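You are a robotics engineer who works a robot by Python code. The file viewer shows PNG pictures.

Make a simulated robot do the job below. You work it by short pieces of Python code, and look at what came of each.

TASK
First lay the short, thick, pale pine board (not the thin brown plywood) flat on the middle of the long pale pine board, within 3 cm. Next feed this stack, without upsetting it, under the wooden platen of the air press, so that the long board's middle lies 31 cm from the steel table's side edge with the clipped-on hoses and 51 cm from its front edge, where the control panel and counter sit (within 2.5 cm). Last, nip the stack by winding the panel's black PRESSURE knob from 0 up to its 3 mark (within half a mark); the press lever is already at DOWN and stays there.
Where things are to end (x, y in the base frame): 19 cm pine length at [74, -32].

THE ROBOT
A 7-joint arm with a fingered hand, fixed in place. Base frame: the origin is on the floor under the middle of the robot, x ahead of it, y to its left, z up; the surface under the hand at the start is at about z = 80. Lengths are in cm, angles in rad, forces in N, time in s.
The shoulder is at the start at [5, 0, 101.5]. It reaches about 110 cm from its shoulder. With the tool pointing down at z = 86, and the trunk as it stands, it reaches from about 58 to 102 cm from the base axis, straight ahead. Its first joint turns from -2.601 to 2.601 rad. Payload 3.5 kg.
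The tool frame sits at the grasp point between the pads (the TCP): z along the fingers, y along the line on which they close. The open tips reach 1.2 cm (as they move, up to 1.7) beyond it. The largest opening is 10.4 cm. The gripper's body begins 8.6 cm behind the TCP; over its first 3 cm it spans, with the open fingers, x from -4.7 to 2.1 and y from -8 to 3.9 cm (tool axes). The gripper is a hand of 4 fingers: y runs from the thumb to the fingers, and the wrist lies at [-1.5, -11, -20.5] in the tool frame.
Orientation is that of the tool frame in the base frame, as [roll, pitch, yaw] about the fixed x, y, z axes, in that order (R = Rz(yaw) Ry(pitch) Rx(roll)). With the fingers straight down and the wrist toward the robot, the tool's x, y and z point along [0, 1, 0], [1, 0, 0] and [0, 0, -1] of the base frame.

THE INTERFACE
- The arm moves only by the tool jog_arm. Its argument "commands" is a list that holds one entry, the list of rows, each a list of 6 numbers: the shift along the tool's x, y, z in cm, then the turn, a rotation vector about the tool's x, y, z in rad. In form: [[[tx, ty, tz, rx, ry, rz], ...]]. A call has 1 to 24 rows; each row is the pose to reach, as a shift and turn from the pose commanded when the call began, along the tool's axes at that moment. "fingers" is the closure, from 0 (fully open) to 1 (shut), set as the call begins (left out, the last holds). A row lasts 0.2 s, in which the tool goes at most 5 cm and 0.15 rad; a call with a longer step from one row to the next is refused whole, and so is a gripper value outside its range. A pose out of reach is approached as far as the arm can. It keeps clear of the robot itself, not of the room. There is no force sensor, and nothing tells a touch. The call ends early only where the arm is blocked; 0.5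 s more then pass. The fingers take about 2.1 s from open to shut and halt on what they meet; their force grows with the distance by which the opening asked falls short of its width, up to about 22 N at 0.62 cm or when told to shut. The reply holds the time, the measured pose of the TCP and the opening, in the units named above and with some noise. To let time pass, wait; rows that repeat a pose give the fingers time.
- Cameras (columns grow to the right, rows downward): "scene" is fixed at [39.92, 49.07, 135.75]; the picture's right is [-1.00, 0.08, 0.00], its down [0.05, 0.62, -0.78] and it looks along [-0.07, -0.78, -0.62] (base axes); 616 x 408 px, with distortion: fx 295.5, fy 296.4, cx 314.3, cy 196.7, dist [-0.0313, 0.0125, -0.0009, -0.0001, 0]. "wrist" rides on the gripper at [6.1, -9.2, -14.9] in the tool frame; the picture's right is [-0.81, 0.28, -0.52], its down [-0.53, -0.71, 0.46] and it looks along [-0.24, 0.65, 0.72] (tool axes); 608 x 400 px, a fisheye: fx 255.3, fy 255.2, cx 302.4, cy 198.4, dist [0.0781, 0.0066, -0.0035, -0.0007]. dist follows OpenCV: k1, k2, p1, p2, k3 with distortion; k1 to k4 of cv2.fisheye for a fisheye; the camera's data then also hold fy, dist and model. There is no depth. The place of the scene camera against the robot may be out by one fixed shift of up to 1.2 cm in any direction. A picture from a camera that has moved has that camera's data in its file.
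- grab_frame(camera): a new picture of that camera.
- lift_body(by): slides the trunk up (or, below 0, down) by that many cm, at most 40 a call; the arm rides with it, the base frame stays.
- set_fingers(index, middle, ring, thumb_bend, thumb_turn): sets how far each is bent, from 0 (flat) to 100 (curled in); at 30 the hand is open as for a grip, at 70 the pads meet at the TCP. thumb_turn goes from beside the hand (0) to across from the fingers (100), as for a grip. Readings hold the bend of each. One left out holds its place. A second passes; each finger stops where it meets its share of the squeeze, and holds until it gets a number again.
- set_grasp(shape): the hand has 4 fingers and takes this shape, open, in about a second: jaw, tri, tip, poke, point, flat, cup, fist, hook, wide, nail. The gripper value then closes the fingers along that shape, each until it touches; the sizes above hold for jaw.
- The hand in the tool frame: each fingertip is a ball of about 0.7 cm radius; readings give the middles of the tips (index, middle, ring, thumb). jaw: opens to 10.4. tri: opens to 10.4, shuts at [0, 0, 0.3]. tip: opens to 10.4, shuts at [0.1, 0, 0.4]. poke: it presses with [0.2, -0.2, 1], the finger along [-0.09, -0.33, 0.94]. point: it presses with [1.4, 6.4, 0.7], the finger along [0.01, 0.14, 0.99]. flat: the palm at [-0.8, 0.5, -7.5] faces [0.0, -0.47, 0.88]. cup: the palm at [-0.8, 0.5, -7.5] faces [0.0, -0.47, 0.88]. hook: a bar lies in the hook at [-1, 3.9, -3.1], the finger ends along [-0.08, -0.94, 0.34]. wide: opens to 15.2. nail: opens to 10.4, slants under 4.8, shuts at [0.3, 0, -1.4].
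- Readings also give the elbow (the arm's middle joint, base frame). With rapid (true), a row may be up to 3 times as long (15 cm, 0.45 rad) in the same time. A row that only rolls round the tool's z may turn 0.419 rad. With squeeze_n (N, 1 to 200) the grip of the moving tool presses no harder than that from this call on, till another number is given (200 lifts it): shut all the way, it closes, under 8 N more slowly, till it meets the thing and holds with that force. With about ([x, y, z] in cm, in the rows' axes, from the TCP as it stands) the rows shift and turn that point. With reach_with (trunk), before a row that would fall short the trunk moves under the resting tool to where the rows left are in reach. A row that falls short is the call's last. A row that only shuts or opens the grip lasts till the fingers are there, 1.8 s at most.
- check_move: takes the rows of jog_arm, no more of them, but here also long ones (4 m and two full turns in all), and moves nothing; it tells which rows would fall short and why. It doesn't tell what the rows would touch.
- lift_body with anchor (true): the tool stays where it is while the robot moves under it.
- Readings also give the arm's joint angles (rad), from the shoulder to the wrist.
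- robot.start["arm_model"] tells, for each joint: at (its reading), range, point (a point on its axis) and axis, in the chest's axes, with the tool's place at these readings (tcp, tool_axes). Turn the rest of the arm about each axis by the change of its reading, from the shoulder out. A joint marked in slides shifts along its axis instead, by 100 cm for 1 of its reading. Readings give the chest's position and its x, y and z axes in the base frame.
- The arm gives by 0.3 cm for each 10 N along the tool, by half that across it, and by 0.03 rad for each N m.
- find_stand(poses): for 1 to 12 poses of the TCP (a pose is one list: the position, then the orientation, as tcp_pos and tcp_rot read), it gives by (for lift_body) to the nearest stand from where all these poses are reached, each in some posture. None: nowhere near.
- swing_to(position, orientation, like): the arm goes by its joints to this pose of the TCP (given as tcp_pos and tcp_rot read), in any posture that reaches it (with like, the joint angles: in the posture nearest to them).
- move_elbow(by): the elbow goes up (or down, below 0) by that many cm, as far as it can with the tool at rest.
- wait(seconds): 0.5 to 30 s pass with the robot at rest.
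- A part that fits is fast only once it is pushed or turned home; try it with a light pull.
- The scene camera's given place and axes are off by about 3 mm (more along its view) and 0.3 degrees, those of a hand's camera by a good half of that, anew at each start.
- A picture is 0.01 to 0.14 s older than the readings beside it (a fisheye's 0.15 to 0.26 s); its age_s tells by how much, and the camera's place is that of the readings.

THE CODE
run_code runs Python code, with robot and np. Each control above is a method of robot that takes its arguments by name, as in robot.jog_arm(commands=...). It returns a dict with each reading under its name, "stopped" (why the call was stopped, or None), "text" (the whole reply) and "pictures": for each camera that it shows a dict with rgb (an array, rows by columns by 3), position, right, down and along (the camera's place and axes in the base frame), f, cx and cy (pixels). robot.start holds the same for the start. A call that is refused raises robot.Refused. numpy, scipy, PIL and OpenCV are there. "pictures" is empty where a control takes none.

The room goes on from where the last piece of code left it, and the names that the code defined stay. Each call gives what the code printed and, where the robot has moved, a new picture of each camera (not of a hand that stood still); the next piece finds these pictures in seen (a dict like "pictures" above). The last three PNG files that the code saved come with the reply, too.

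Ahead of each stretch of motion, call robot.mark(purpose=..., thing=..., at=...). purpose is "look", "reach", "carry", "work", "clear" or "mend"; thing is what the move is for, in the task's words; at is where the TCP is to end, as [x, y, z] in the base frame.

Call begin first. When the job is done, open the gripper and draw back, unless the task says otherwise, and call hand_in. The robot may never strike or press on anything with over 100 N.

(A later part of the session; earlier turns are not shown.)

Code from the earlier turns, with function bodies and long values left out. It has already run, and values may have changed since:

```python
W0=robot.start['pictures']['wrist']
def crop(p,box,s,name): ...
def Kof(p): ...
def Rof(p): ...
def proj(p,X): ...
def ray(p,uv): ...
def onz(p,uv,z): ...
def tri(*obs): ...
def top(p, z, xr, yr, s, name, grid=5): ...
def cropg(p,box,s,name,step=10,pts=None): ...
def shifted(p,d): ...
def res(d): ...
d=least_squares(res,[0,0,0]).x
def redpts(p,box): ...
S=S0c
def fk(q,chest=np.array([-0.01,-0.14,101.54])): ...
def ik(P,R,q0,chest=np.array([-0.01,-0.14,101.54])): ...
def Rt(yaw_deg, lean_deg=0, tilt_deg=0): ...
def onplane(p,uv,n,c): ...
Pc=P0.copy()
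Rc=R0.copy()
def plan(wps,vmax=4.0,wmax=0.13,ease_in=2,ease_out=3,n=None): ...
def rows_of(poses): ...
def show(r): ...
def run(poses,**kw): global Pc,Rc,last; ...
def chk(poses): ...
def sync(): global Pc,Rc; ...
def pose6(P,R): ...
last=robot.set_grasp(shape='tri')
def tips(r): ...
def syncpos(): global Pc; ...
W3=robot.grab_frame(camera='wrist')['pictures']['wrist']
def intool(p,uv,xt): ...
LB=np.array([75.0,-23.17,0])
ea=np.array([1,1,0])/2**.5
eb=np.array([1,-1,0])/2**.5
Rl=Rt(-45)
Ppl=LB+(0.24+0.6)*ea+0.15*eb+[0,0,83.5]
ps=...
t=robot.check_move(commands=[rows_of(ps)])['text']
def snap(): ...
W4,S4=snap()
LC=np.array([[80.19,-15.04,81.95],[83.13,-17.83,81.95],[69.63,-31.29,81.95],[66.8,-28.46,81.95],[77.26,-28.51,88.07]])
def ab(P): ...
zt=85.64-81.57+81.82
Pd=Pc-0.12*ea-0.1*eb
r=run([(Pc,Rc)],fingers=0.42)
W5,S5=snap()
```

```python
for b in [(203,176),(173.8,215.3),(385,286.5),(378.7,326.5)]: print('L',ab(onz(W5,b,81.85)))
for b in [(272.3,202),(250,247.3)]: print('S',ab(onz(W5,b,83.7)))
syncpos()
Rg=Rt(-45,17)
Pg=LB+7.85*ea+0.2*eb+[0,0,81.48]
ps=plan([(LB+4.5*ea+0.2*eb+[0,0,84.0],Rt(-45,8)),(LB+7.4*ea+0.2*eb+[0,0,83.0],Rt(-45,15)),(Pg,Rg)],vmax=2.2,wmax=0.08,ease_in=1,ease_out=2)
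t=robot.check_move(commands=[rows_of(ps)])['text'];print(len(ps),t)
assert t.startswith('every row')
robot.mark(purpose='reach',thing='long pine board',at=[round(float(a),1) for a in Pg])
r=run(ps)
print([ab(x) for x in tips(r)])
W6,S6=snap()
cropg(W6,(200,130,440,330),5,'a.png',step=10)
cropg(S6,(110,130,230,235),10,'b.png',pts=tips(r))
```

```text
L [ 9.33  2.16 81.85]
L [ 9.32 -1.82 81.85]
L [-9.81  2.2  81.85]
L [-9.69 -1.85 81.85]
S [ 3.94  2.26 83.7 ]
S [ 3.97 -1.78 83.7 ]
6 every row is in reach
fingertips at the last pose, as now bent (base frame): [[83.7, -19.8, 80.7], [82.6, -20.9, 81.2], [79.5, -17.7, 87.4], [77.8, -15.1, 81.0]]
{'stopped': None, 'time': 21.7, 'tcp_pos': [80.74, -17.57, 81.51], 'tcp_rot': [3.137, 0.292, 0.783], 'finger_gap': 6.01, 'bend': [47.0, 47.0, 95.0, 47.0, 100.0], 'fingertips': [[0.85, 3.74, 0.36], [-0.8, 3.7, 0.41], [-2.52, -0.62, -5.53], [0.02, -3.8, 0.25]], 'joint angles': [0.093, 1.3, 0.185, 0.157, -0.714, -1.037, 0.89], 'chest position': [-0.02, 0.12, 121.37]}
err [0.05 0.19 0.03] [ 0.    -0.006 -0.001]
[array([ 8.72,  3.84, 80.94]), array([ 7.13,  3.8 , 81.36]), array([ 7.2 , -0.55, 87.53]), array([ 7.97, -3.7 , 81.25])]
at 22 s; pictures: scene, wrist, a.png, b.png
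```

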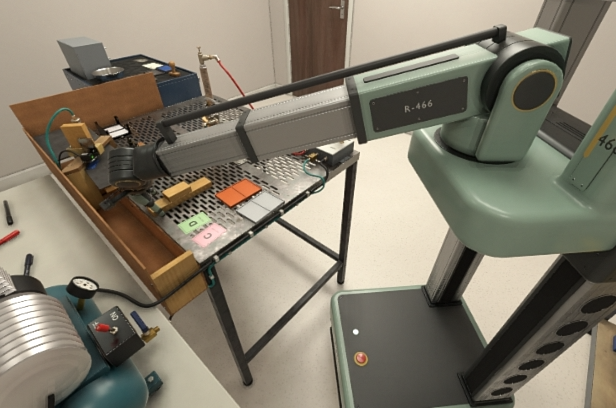

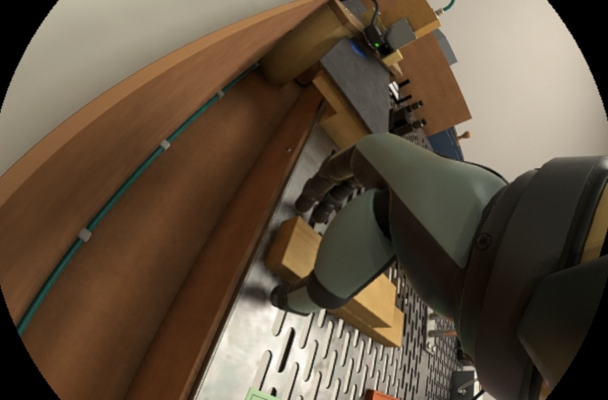

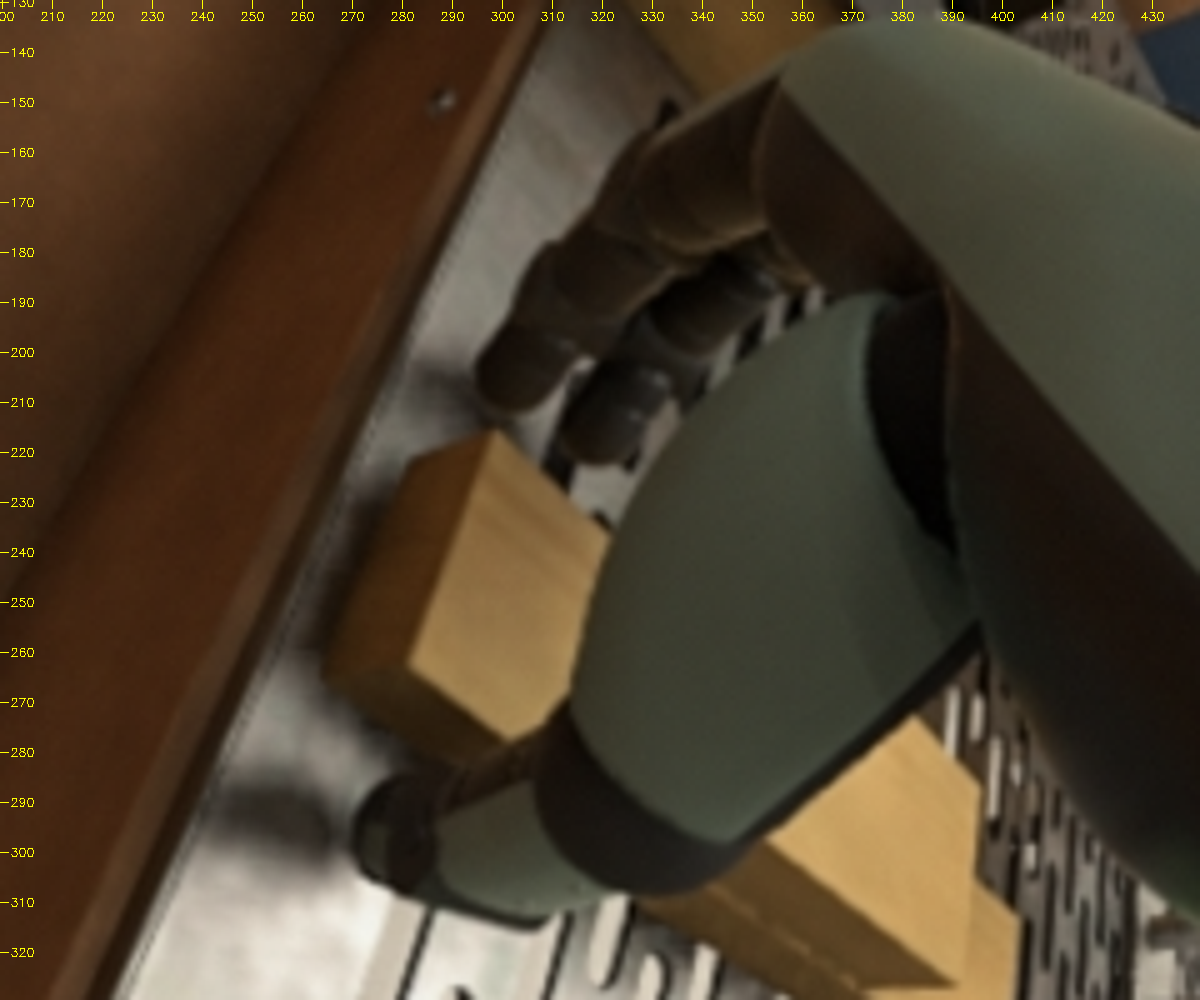

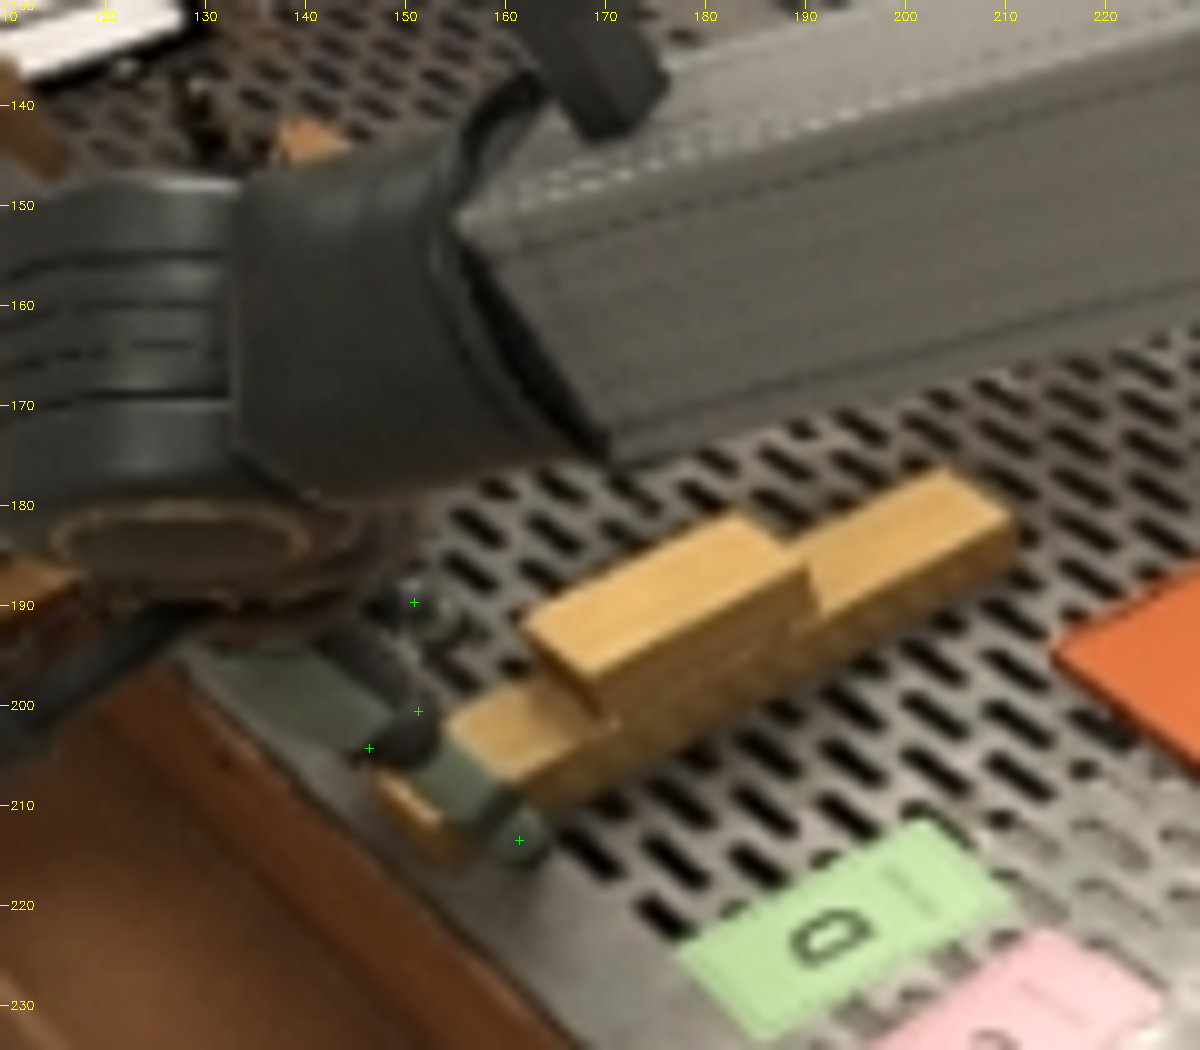

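```python
for b in [(299,215.5),(281,262.3)]: print('L',ab(onz(W6,b,81.85)))
r=run([(Pc,Rc)],fingers=1.0,squeeze_n=12)
print([ab(x) for x in tips(r)])
W7,S7=snap()
cropg(W7,(230,170,430,370),6,'a.png',step=10)
cropg(S7,(130,160,230,235),12,'b.png',pts=LC)
```

```text
L [ 9.22  2.16 81.85]
L [ 9.27 -1.87 81.85]
{'stopped': None, 'time': 23.2, 'tcp_pos': [80.86, -17.64, 81.5], 'tcp_rot': [3.132, 0.291, 0.781], 'finger_gap': 4.3, 'bend': [51.0, 57.0, 95.0, 54.0, 100.0], 'fingertips': [[0.78, 3.17, 0.37], [-0.78, 2.56, 0.41], [-2.52, -0.62, -5.53], [-0.02, -2.97, 0.3]], 'joint angles': [0.093, 1.3, 0.185, 0.157, -0.717, -1.033, 0.89], 'chest position': [0.01, 0.1, 121.35]}
err [0.17 0.12 0.02] [-0.002 -0.011 -0.002]
[array([ 8.69,  3.41, 80.95]), array([ 7.18,  2.79, 81.35]), array([ 7.23, -0.44, 87.51]), array([ 7.95, -2.73, 81.19])]
at 23 s; pictures: scene, wrist, a.png, b.png
```

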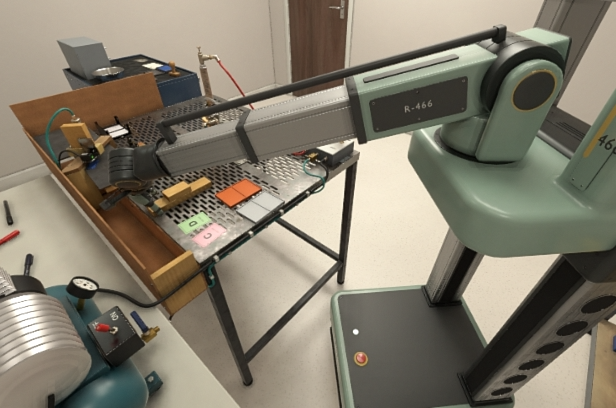

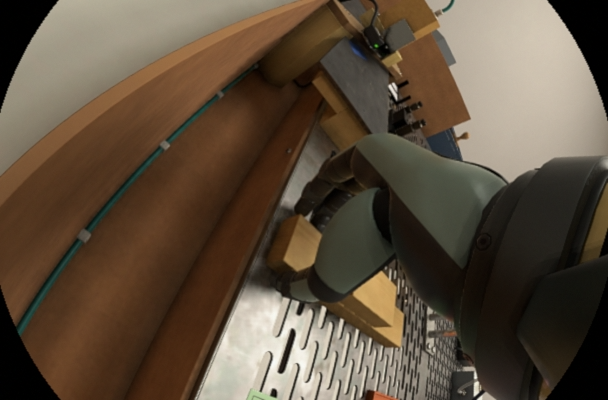

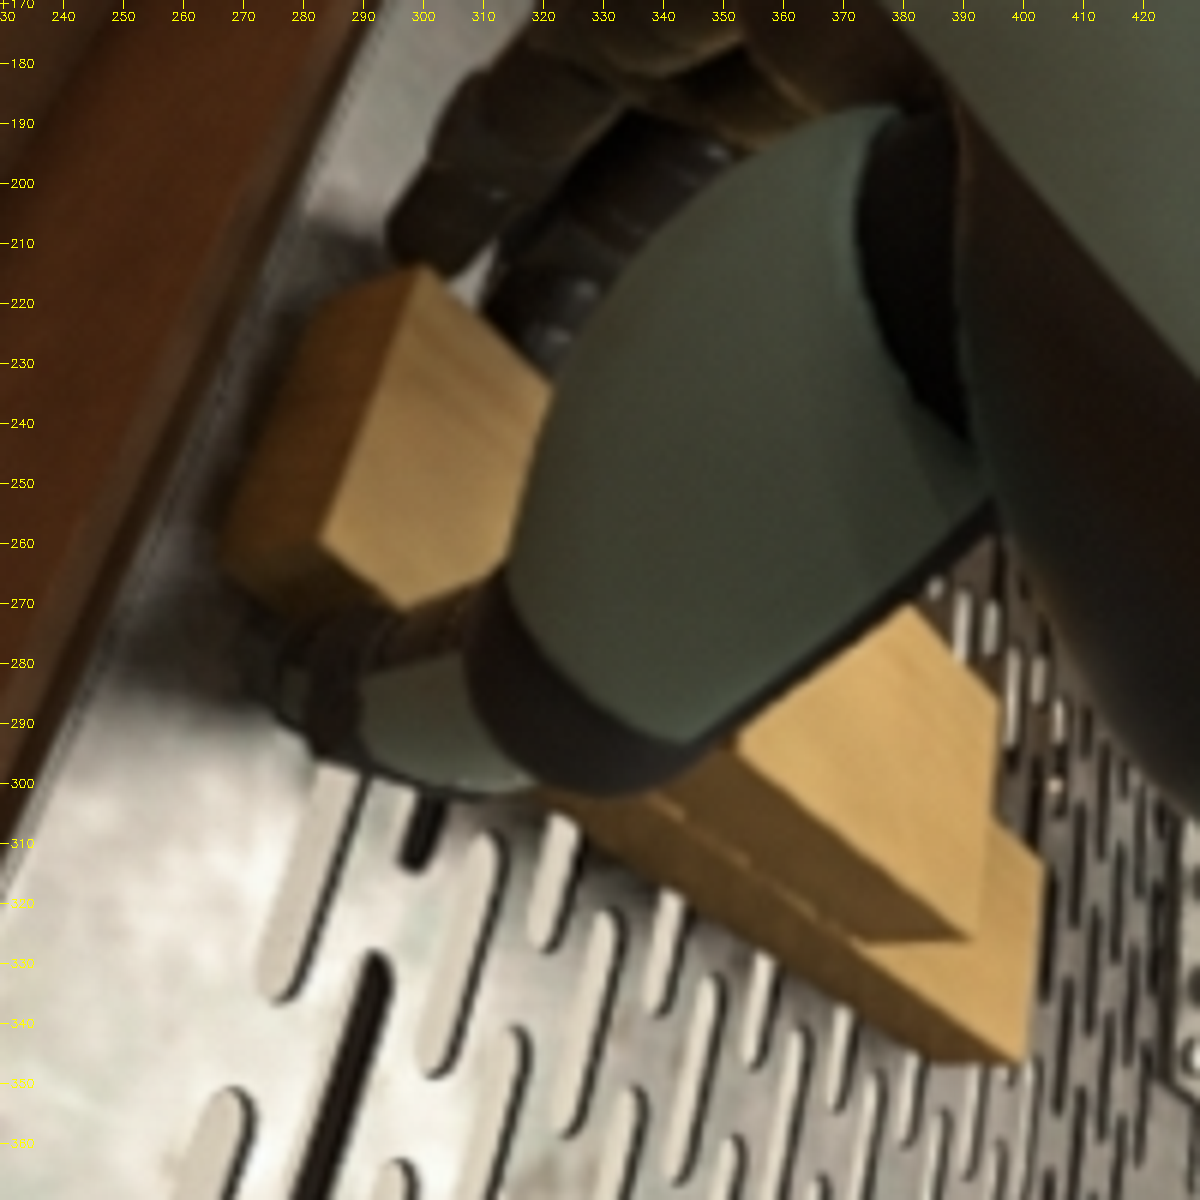

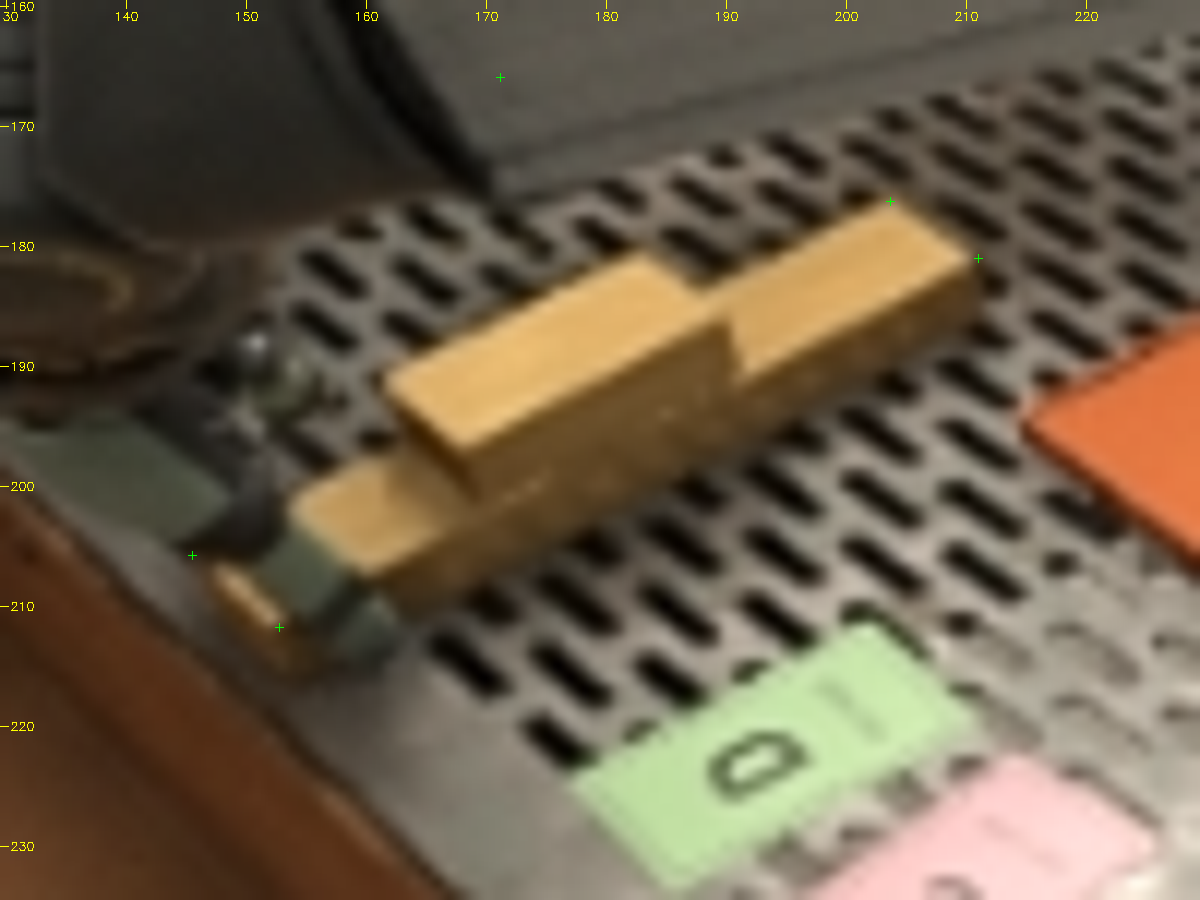

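```python
r=run([(Pc+[0,0,0.3],Rc)]*3,fingers=1.0,squeeze_n=12)
print([ab(x) for x in tips(r)])
W7,S7=snap()
cropg(W7,(230,170,430,370),6,'a.png',step=10)
cropg(S7,(130,160,230,235),12,'b.png',pts=LC)
```

```text
{'stopped': None, 'time': 24.4, 'tcp_pos': [80.81, -17.58, 81.59], 'tcp_rot': [-3.139, 0.291, 0.784], 'finger_gap': 3.53, 'bend': [57.0, 58.0, 96.0, 55.0, 100.0], 'fingertips': [[0.93, 2.3, 0.41], [-0.89, 2.24, 0.35], [-2.55, -0.71, -5.72], [-0.01, -2.74, 0.25]], 'joint angles': [0.093, 1.304, 0.185, 0.157, -0.707, -1.04, 0.883], 'chest position': [0.05, 0.11, 121.35]}
err [ 0.12  0.18 -0.19] [ 0.006 -0.002 -0.002]
[array([ 8.83,  2.46, 80.92]), array([ 7.1 ,  2.39, 81.5 ]), array([ 7.26, -0.54, 87.8 ]), array([ 7.99, -2.59, 81.36])]
at 24 s; pictures: scene, wrist, a.png, b.png
```

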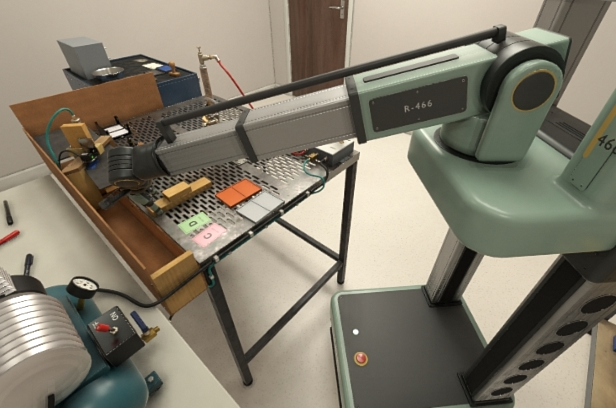

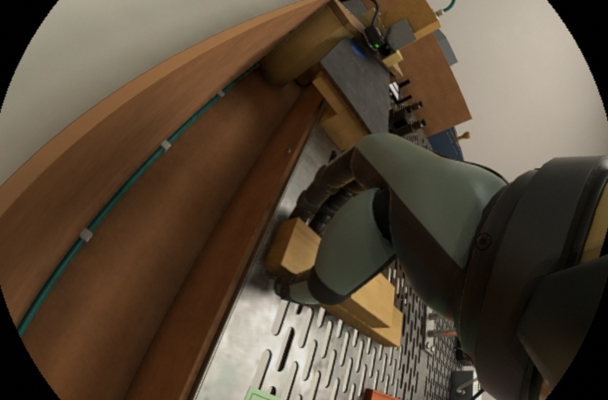

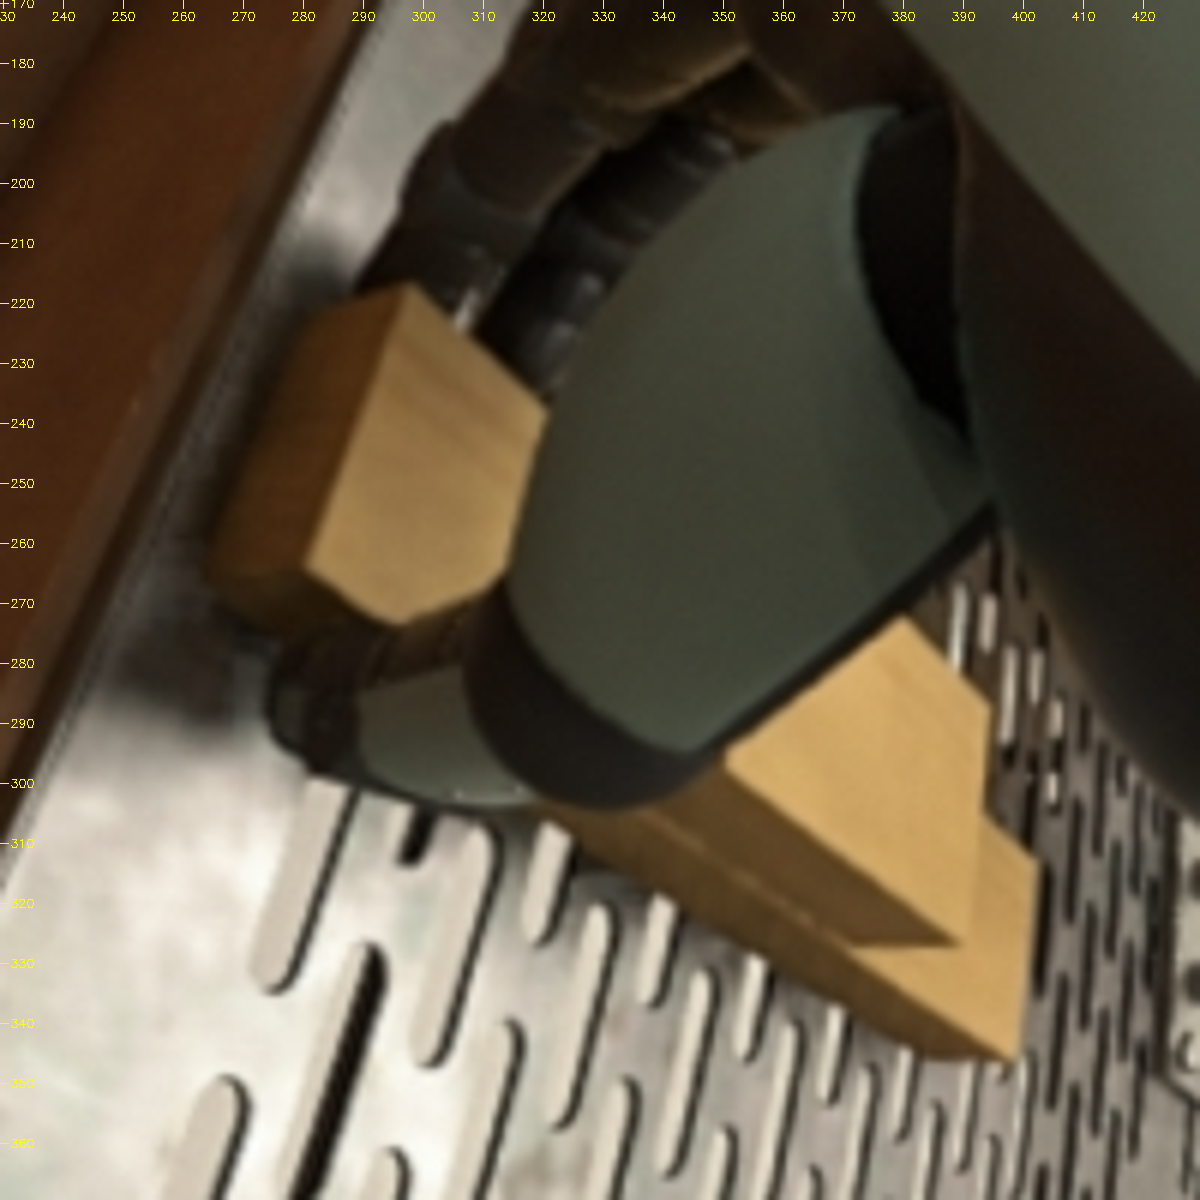

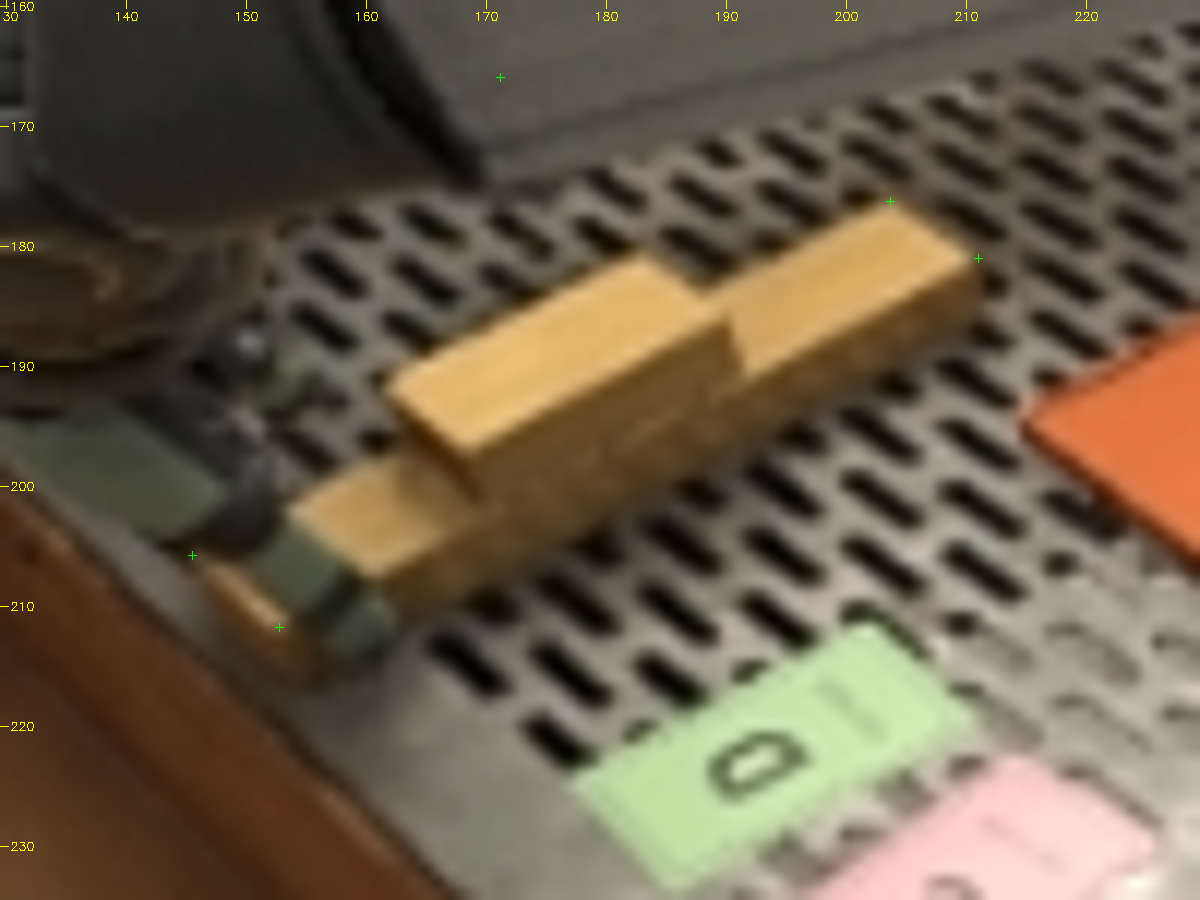

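```python
print('shelf',tri((S4,(141,171)),(W4,(319,127))))
sh,_=tri((S4,(141,171)),(W4,(319,127)))
cur=np.array([onz(W7,b,81.9) for b in [(297,216.5),(280,264),(402.3,312.5),(398.7,346.5)]]);print([ab(c) for c in cur],cur.mean(0))
delta=np.array([-0.2,-8.65,0.12])
Pe=Pc+delta
kn=Pe+Rg@np.array([1.8,5.4,-2.9]);print('knuckle',kn.round(1),'to shelf',np.linalg.norm((kn-sh)[:2]))
assert np.linalg.norm((kn-sh)[:2])>2.5
ps=plan([(Pc+[-0.02,-0.8,0.12],Rg),(Pe,Rg)],vmax=1.2,ease_in=2,ease_out=2)
t=robot.check_move(commands=[rows_of(ps)])['text'];print(len(ps),t)
assert t.startswith('every row')
robot.mark(purpose='carry',thing='stack of pine boards',at=[round(float(a),1) for a in Pe])
r=run(ps)
W8,S8=snap()
cropg(W8,(230,150,480,400),5,'a.png',step=10)
cropg(S8,(130,130,250,225),10,'b.png')
```

```text
shelf (array([ 89.6 , -33.76,  83.45]), [0.06, 0.06])
[array([ 9.38,  2.  , 81.9 ]), array([ 9.3 , -1.98, 81.9 ]), array([-9.9 ,  2.28, 81.9 ]), array([-9.88, -1.81, 81.9 ])] [ 74.89166   -23.4513216  81.9      ]
knuckle [ 86.1 -28.4  84.1] to shelf 6.376331056647249
10 every row is in reach
fingertips at the last pose, as now bent (base frame): [[82.5, -27.5, 81.1], [81.3, -28.7, 81.6], [79.4, -26.4, 87.9], [78.3, -24.4, 81.5]]
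{'stopped': None, 'time': 27.0, 'tcp_pos': [80.42, -26.37, 81.79], 'tcp_rot': [3.14, 0.296, 0.783], 'finger_gap': 3.37, 'bend': [58.0, 58.0, 100.0, 55.0, 100.0], 'fingertips': [[0.93, 2.3, 0.41], [-0.89, 2.28, 0.28], [-2.51, -0.42, -6.6], [-0.01, -2.74, 0.27]], 'joint angles': [0.213, 1.309, 0.188, 0.162, -0.688, -0.97, 0.775], 'chest position': [0.05, 0.09, 121.35]}
err [-0.07  0.04 -0.11] [-0.001 -0.002 -0.002]
at 27 s; pictures: scene, wrist, a.png, b.png
```

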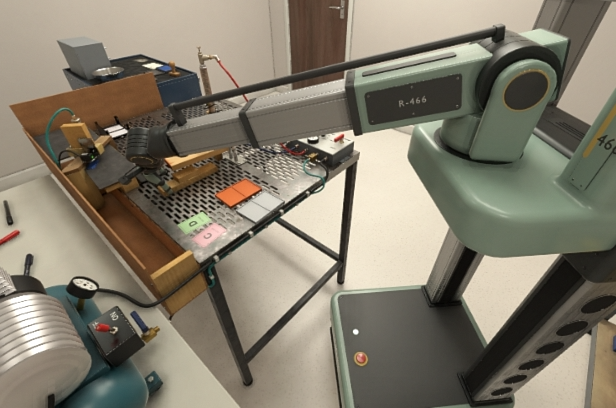

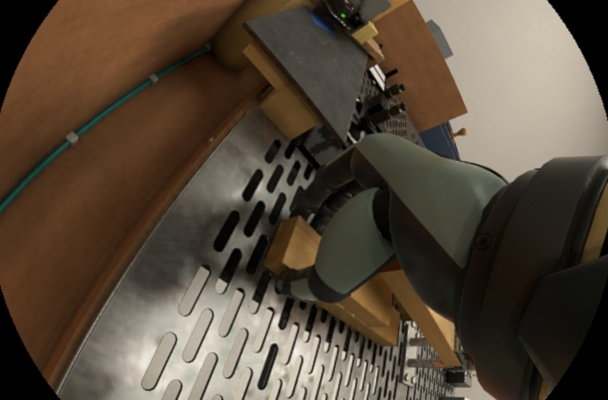

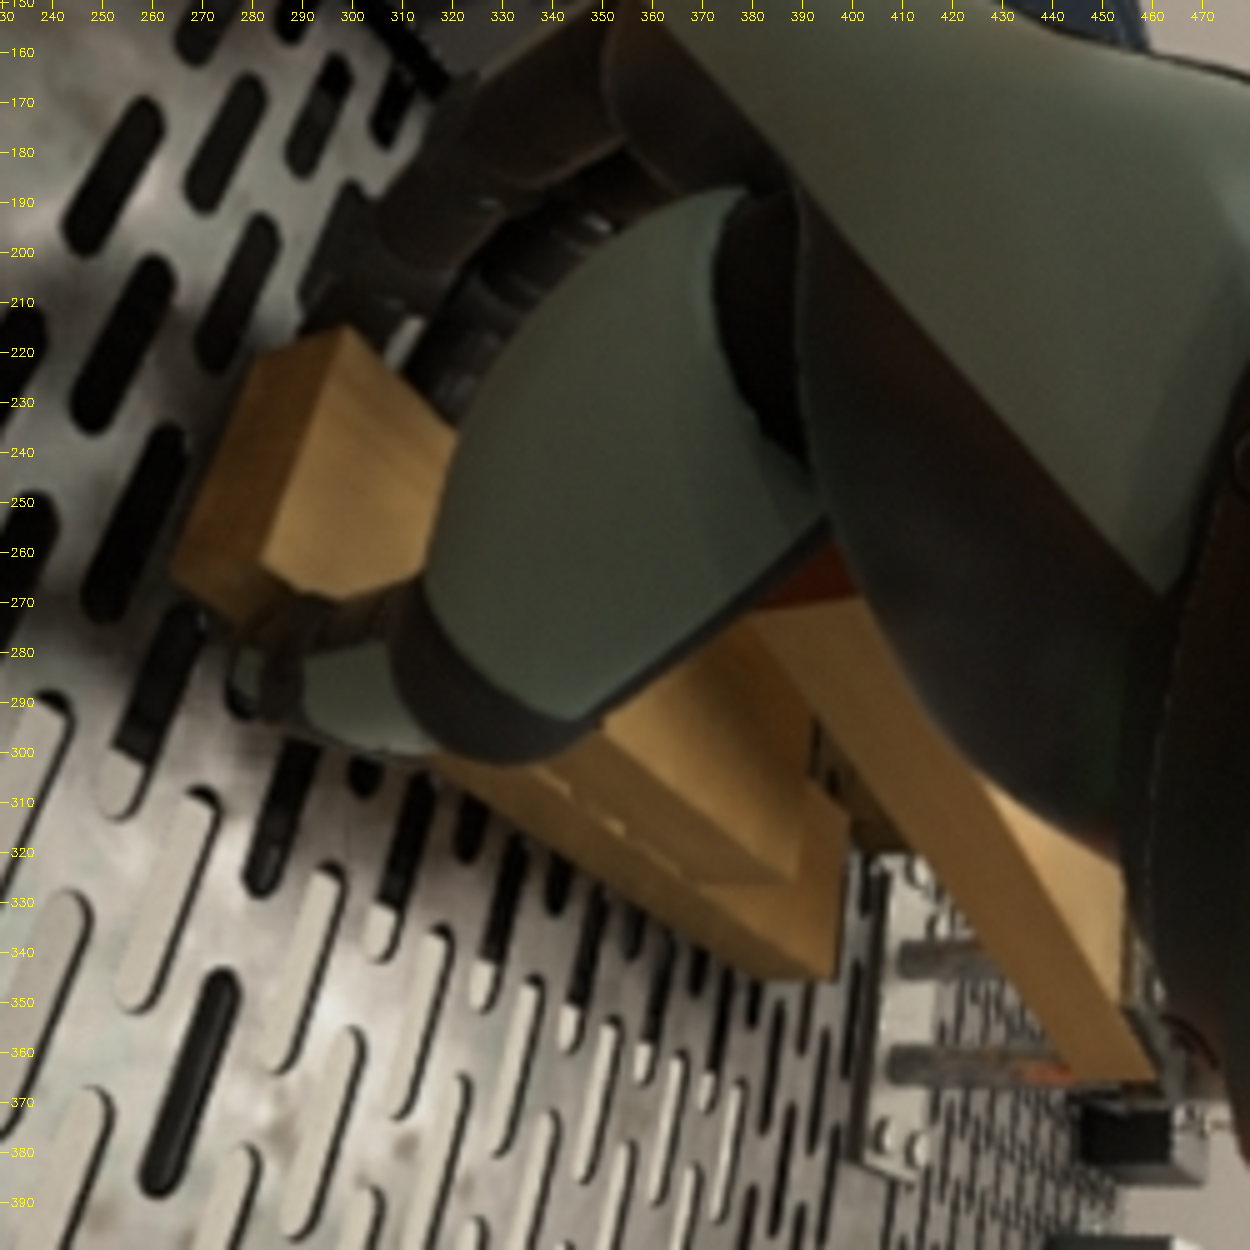

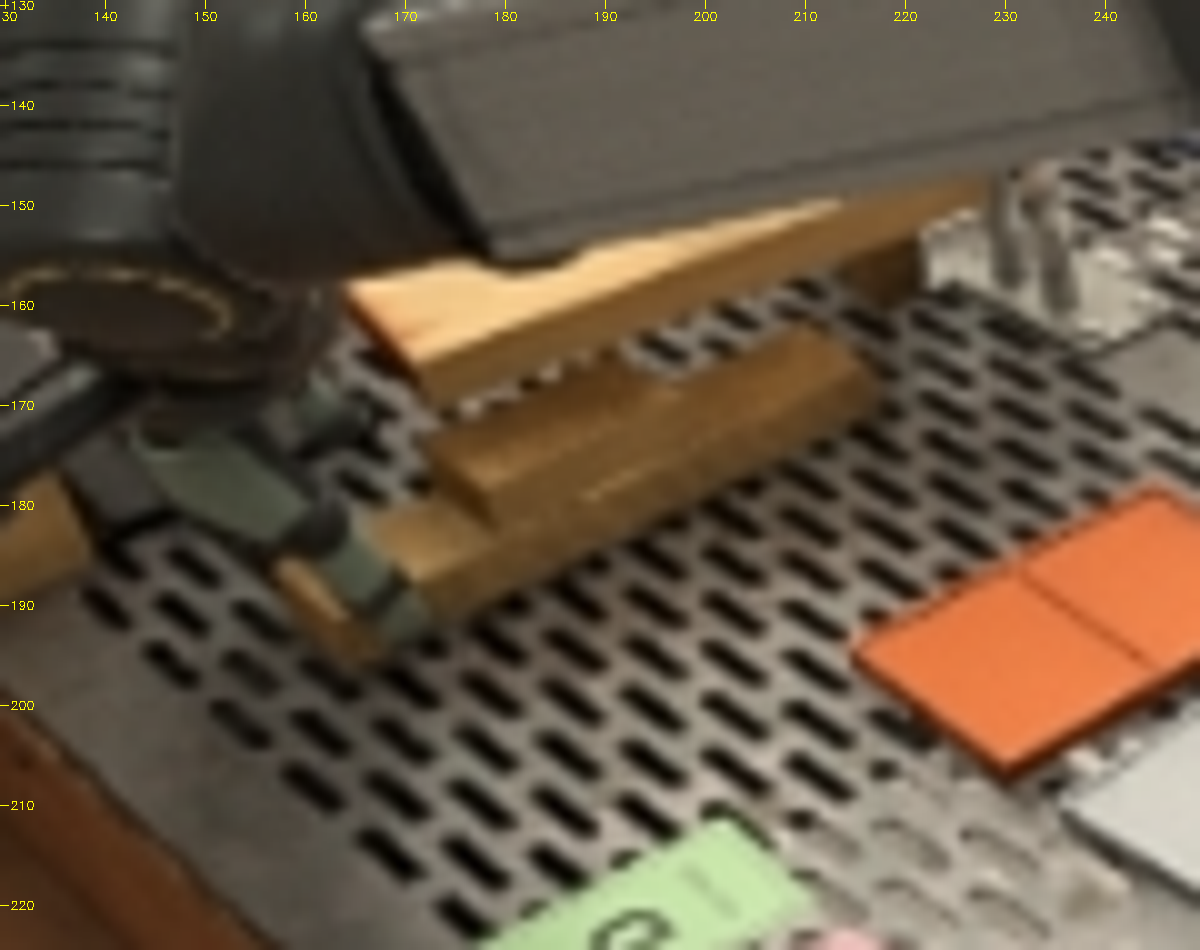

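```python
for a,b in [((156.5,186),(299,214.5)),((163.5,191.5),(281.5,262)),((210.5,162),(399.5,312.5)),((217.3,166.3),(396.3,345.7)),((171.3,166),(402.5,269)),((172.8,170.5),(378,272)),((178,178),(340,282))]:
    print(tri((S8,a),(W8,b)))
cur=np.array([onz(W8,b,z) for b,z in [((299,214.5),82.05),((281.5,262),82.05),((399.5,312.5),81.85),((396.3,345.7),81.85)]]);M=cur.mean(0);print(cur.round(2),M)
cs=np.array([onz(S8,a,z) for a,z in [((156.5,186),82.05),((163.5,191.5),82.05),((210.5,162),81.85),((217.3,166.3),81.85)]]);print(cs.round(2),cs.mean(0))
K=np.array([16.13,-45.52,0])
for m in (M,cs.mean(0)): print('side',(m-K)@eb,'front',(m-K)@ea)
# table edges from wrist views
print('side edge',[round(float((onz(W3,q,80)-K)@eb),2) for q in [(200,330),(222,290),(250,230)]])
print('front edge',[round(float((onz(W0,q,80)-K)@ea),2) for q in [(295,393),(330,366),(375,334)]])
pl=[onz(W8,(378,272),86.15),onz(W8,(444.5,365.5),86.15)];print(pl)
u=(pl[0]-pl[1]);u/=np.linalg.norm(u);n=np.array([u[1],-u[0],0]);print('inside platen',(M-pl[0])@n,'along',(M-pl[0])@u)
```

```text
(array([ 82.8 , -26.63,  82.39]), [0.01, 0.01])
(array([ 79.98, -24.04,  82.12]), [0.05, 0.05])
(array([ 69.33, -40.56,  81.65]), [0.11, 0.11])
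(array([ 66.51, -37.65,  81.67]), [0.16, 0.16])
(array([ 77.39, -28.84,  87.9 ]), [0.05, 0.05])
(array([ 77.46, -28.92,  86.15]), [0.03, 0.03])
(array([ 76.97, -29.36,  82.76]), [0.26, 0.26])
[[ 82.84 -27.04  82.05]
 [ 79.95 -24.17  82.05]
 [ 69.45 -40.38  81.85]
 [ 66.59 -37.64  81.85]] [ 74.70721654 -32.30557242  81.95      ]
[[ 83.06 -27.09  82.05]
 [ 80.02 -24.07  82.05]
 [ 69.16 -40.02  81.85]
 [ 66.35 -37.07  81.85]] [ 74.64762213 -32.06293943  81.95      ]
side 32.076335685738734 front 50.76435838663354
side 31.862628643474075 front 50.893786204562396
side edge [-0.29, 0.14, 0.49]
front edge [0.13, 0.67, 0.4]
[array([ 77.46486778, -28.843615  ,  86.15      ]), array([ 62.37744201, -40.10746587,  86.15      ])]
inside platen 1.124384945791196 along -4.280834966076807
at 27 s; pictures: none, as the robot has not moved
```

```python
def dens(a,n):
    a=np.array(a,float);t=np.linspace(0,len(a)-1,n);return np.c_[tuple(np.interp(t,range(len(a)),a[:,i]) for i in range(a.shape[1]))]
sb=dens([(205,126),(212,130.5),(220,137.5),(230,140),(243,143),(260,148),(275,152.5),(287,150.5),(295,146)],200)
blue=np.array([min((tri((S,s),(W0,w)) for s in sb),key=lambda a:a[1][0])[0] for w in [(163,92),(140,98),(121,109),(108,148),(103,175),(95,215),(89,255),(91,290),(98,325),(108,358)]]);print(blue)
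red=np.array([(61,-42.5,114),(59.27,-41.51,112.41),(57.06,-40.26,109.06),(54.25,-40.51,103.43),(51.35,-40,98.3),(47.82,-39.2,93.13),(44.81,-39.22,88.72),(41.49,-40.34,84.49),(37.11,-43.74,82.48)])
pc=np.array([77.42,-28.85,0]);uu=np.array([0.8,0.6,0]);nn=np.array([0.6,-0.8,0])
plat=np.array([pc-uu*s+nn*b+[0,0,z] for s in np.linspace(0,19,39) for b in np.linspace(0,8.5,18) for z in (86.1,87,88)])
obs={'red':(dens(red,80),0.4),'blue':(dens(blue,80),0.3),'cyl':(dens([(65.4,-42.7,88),(65.4,-42.7,118)],30),2.5),'platen':(plat,0),
 'lever':(dens([(35.34,-53.64,85.1),(33.87,-55.22,89.4)],10),0.6),'valve':(dens([(26.28,-42.42,86.8),(22.98,-45.68,86.8)],8),0.55),
 'gauge':(np.array([(33.62+2.1*np.cos(a),-46.5+2.1*np.sin(a),86.3) for a in np.linspace(0,6.28,40)]),0.05)}
def handpts(g):
    yt=g/2+0.7;yp=2.5+0.33*g+0.1
    H=[]
    for x in (0.9,-0.95): H+=[(*p,0.8) for p in dens([(x,yt,0.45),(x,yp+0.2,-2.9),(x,3.2,-8)],9)]
    H+=[(*p,0.85) for p in dens([(-2.5,-0.6,-6.2),(-2.6,-0.8,-3.3),(-2.7,1.8,-2.3),(-3.2,3,-7.5)],10)]
    H+=[(*p,0.9) for p in dens([(0,-yt-0.1,0.3),(0,-yt-0.9,-2.5),(0,-4.5,-6)],7)]
    H+=[(-1.3,1,-9.5,3.3),(-1.3,-3,-11,3.8),(-1.5,-7,-15.5,4.5),(-1.5,-11,-20.5,6),(6.1,-9.2,-14.9,2.5)]
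    return np.array(H)
def clear(poses,g):
    H=handpts(g);out={}
    for i,(P,R) in enumerate(poses):
        X=P+H[:,:3]@R.T;rad=H[:,3]
        w=X[-2];fa=dens([w,[5,0,121.4]],20);X=np.r_[X,fa];rad=np.r_[rad,np.full(20,6.5)]
        for k,(O,ro) in obs.items():
            dd=(np.linalg.norm(X[:,None]-O[None],axis=2)-rad[:,None]-ro).min()
            if k not in out or dd<out[k][0]: out[k]=(round(float(dd),2),i)
    return out
syncpos()
KN=np.array([29.58,-50.61,87.2]);Rk=Rt(-8)
wps=[(Pc+0.8*ea+[0,0,2.8],Rt(-45,17)),((79,-20.5,89),Rt(-40,12)),((62,-17,92),Rt(-8,3)),((44,-25,94),Rt(25)),((33,-39,95),Rt(15)),(KN+[0,0.3,5.5],Rt(-6)),(KN+[0,0,4],Rk)]
ps=plan(wps,vmax=4.4,wmax=0.14,ease_in=2,ease_out=2);print(len(ps));print(clear(ps,6))
print(robot.check_move(commands=[rows_of(ps[:24])])['text'])
print('turn',clear([(KN,Rt(y)) for y in np.linspace(-8,-143,28)],3.0),clear([(KN,Rk)],4.4),clear([(KN,Rt(-143))],4.2))
print(robot.find_stand(poses=[pose6(KN,Rt(y)) for y in np.linspace(-8,-148,8)]+[pose6(KN+[0,0,8],Rt(-143))])['text'])
```

```text
[[ 67.05 -36.46  96.79]
 [ 64.97 -34.79  96.16]
 [ 63.01 -33.55  94.8 ]
 [ 59.18 -34.98  92.18]
 [ 56.69 -36.28  90.62]
 [ 52.9  -37.88  88.16]
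 [ 49.06 -39.49  85.65]
 [ 45.85 -41.63  83.69]
 [ 42.72 -44.41  82.59]
 [ 39.87 -47.4   82.56]]
21
{'red': (8.13, 15), 'blue': (9.73, 20), 'cyl': (17.4, 0), 'platen': (1.81, 0), 'lever': (2.11, 20), 'valve': (5.2, 20), 'gauge': (3.89, 20)}
every row is in reach
fingertips at the last pose, as now bent (base frame): [[31.9, -50.0, 90.7], [31.7, -51.8, 90.8], [28.8, -53.0, 97.7], [26.8, -50.2, 90.8]]
turn {'red': (7.75, 26), 'blue': (8.29, 0), 'cyl': (18.94, 27), 'platen': (24.66, 24), 'lever': (1.09, 5), 'valve': (4.22, 8), 'gauge': (0.55, 25)} {'red': (7.72, 0), 'blue': (7.74, 0), 'cyl': (29.09, 0), 'platen': (29.31, 0), 'lever': (1.61, 0), 'valve': (4.24, 0), 'gauge': (0.89, 0)} {'red': (7.24, 0), 'blue': (8.0, 0), 'cyl': (18.94, 0), 'platen': (25.07, 0), 'lever': (4.56, 0), 'valve': (4.49, 0), 'gauge': (0.08, 0)}
by: 0.0
at 27 s; pictures: scene, wrist
```

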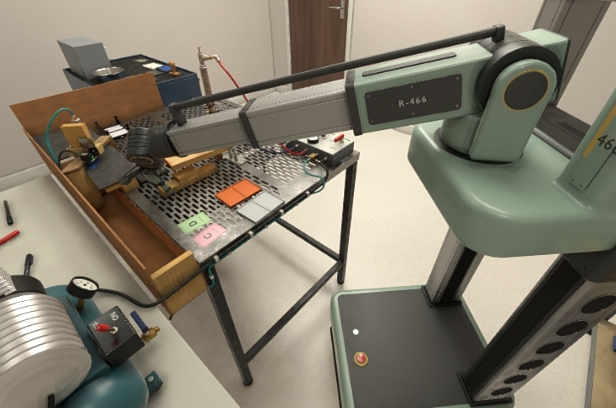

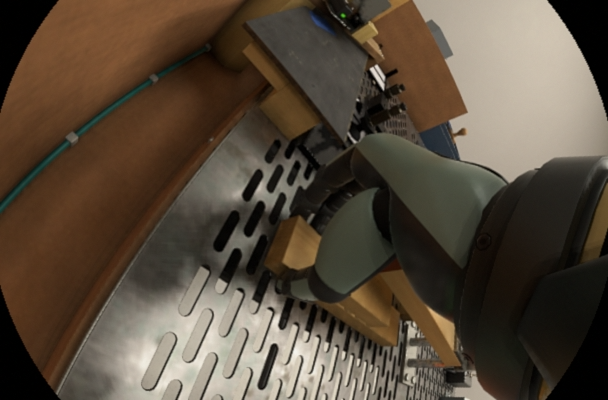

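```python
robot.mark(purpose='clear',thing='stack of pine boards',at=[round(float(a),1) for a in Pc])
r=run([(Pc,Rc)],fingers=0.45)
wps[0]=(Pc+1.0*ea+[0,0,3.6],Rt(-45,17))
ps=plan(wps,vmax=4.4,wmax=0.14,ease_in=2,ease_out=2);print(len(ps),[ab(p[0]) for p in ps[:4]],clear(ps,5.7))
t=robot.check_move(commands=[rows_of(ps)])['text'];assert t.startswith('every row') and r['finger_gap']>5
robot.mark(purpose='reach',thing='PRESSURE knob',at=[29.6,-50.6,87.2])
r=run(ps)
W9,S9=snap()
cropg(W9,(200,170,380,350),6,'a.png',step=10,pts=[KN])
cropg(S9,(130,130,250,225),10,'b.png')
cropg(S9,(280,80,370,170),11,'c.png',pts=np.r_[[KN],tips(r)])
```

```text
{'stopped': None, 'time': 28.5, 'tcp_pos': [80.41, -26.39, 81.8], 'tcp_rot': [3.138, 0.299, 0.783], 'finger_gap': 5.64, 'bend': [48.0, 48.0, 96.0, 48.0, 100.0], 'fingertips': [[0.91, 3.49, 0.45], [-0.89, 3.5, 0.39], [-2.52, -0.69, -5.59], [0.04, -3.64, 0.33]], 'joint angles': [0.213, 1.309, 0.188, 0.162, -0.689, -0.97, 0.775], 'chest position': [0.05, 0.09, 121.35]}
err [-0.01 -0.02  0.01] [-0.004 -0.001 -0.001]
21 [array([ 1.93,  6.3 , 83.19]), array([ 2.77,  5.84, 85.91]), array([ 4.4 ,  2.54, 88.23]), array([ 4.03, -1.27, 89.82])] {'red': (8.22, 15), 'blue': (9.82, 20), 'cyl': (17.38, 0), 'platen': (1.79, 0), 'lever': (2.17, 20), 'valve': (5.28, 20), 'gauge': (3.89, 20)}
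{'stopped': None, 'time': 34.0, 'tcp_pos': [29.68, -50.53, 91.1], 'tcp_rot': [3.137, -0.005, 1.431], 'finger_gap': 5.74, 'bend': [48.0, 48.0, 95.0, 47.0, 100.0], 'fingertips': [[0.91, 3.49, 0.45], [-0.89, 3.5, 0.39], [-2.47, -0.79, -5.55], [0.04, -3.64, 0.33]], 'joint angles': [1.309, 1.386, 0.077, 0.054, 0.648, -1.185, -1.354], 'chest position': [-0.13, -0.02, 121.25]}
err [ 0.1   0.08 -0.1 ] [ 0.004 -0.005 -0.   ]
at 34 s; pictures: scene, wrist, a.png, b.png, c.png
```

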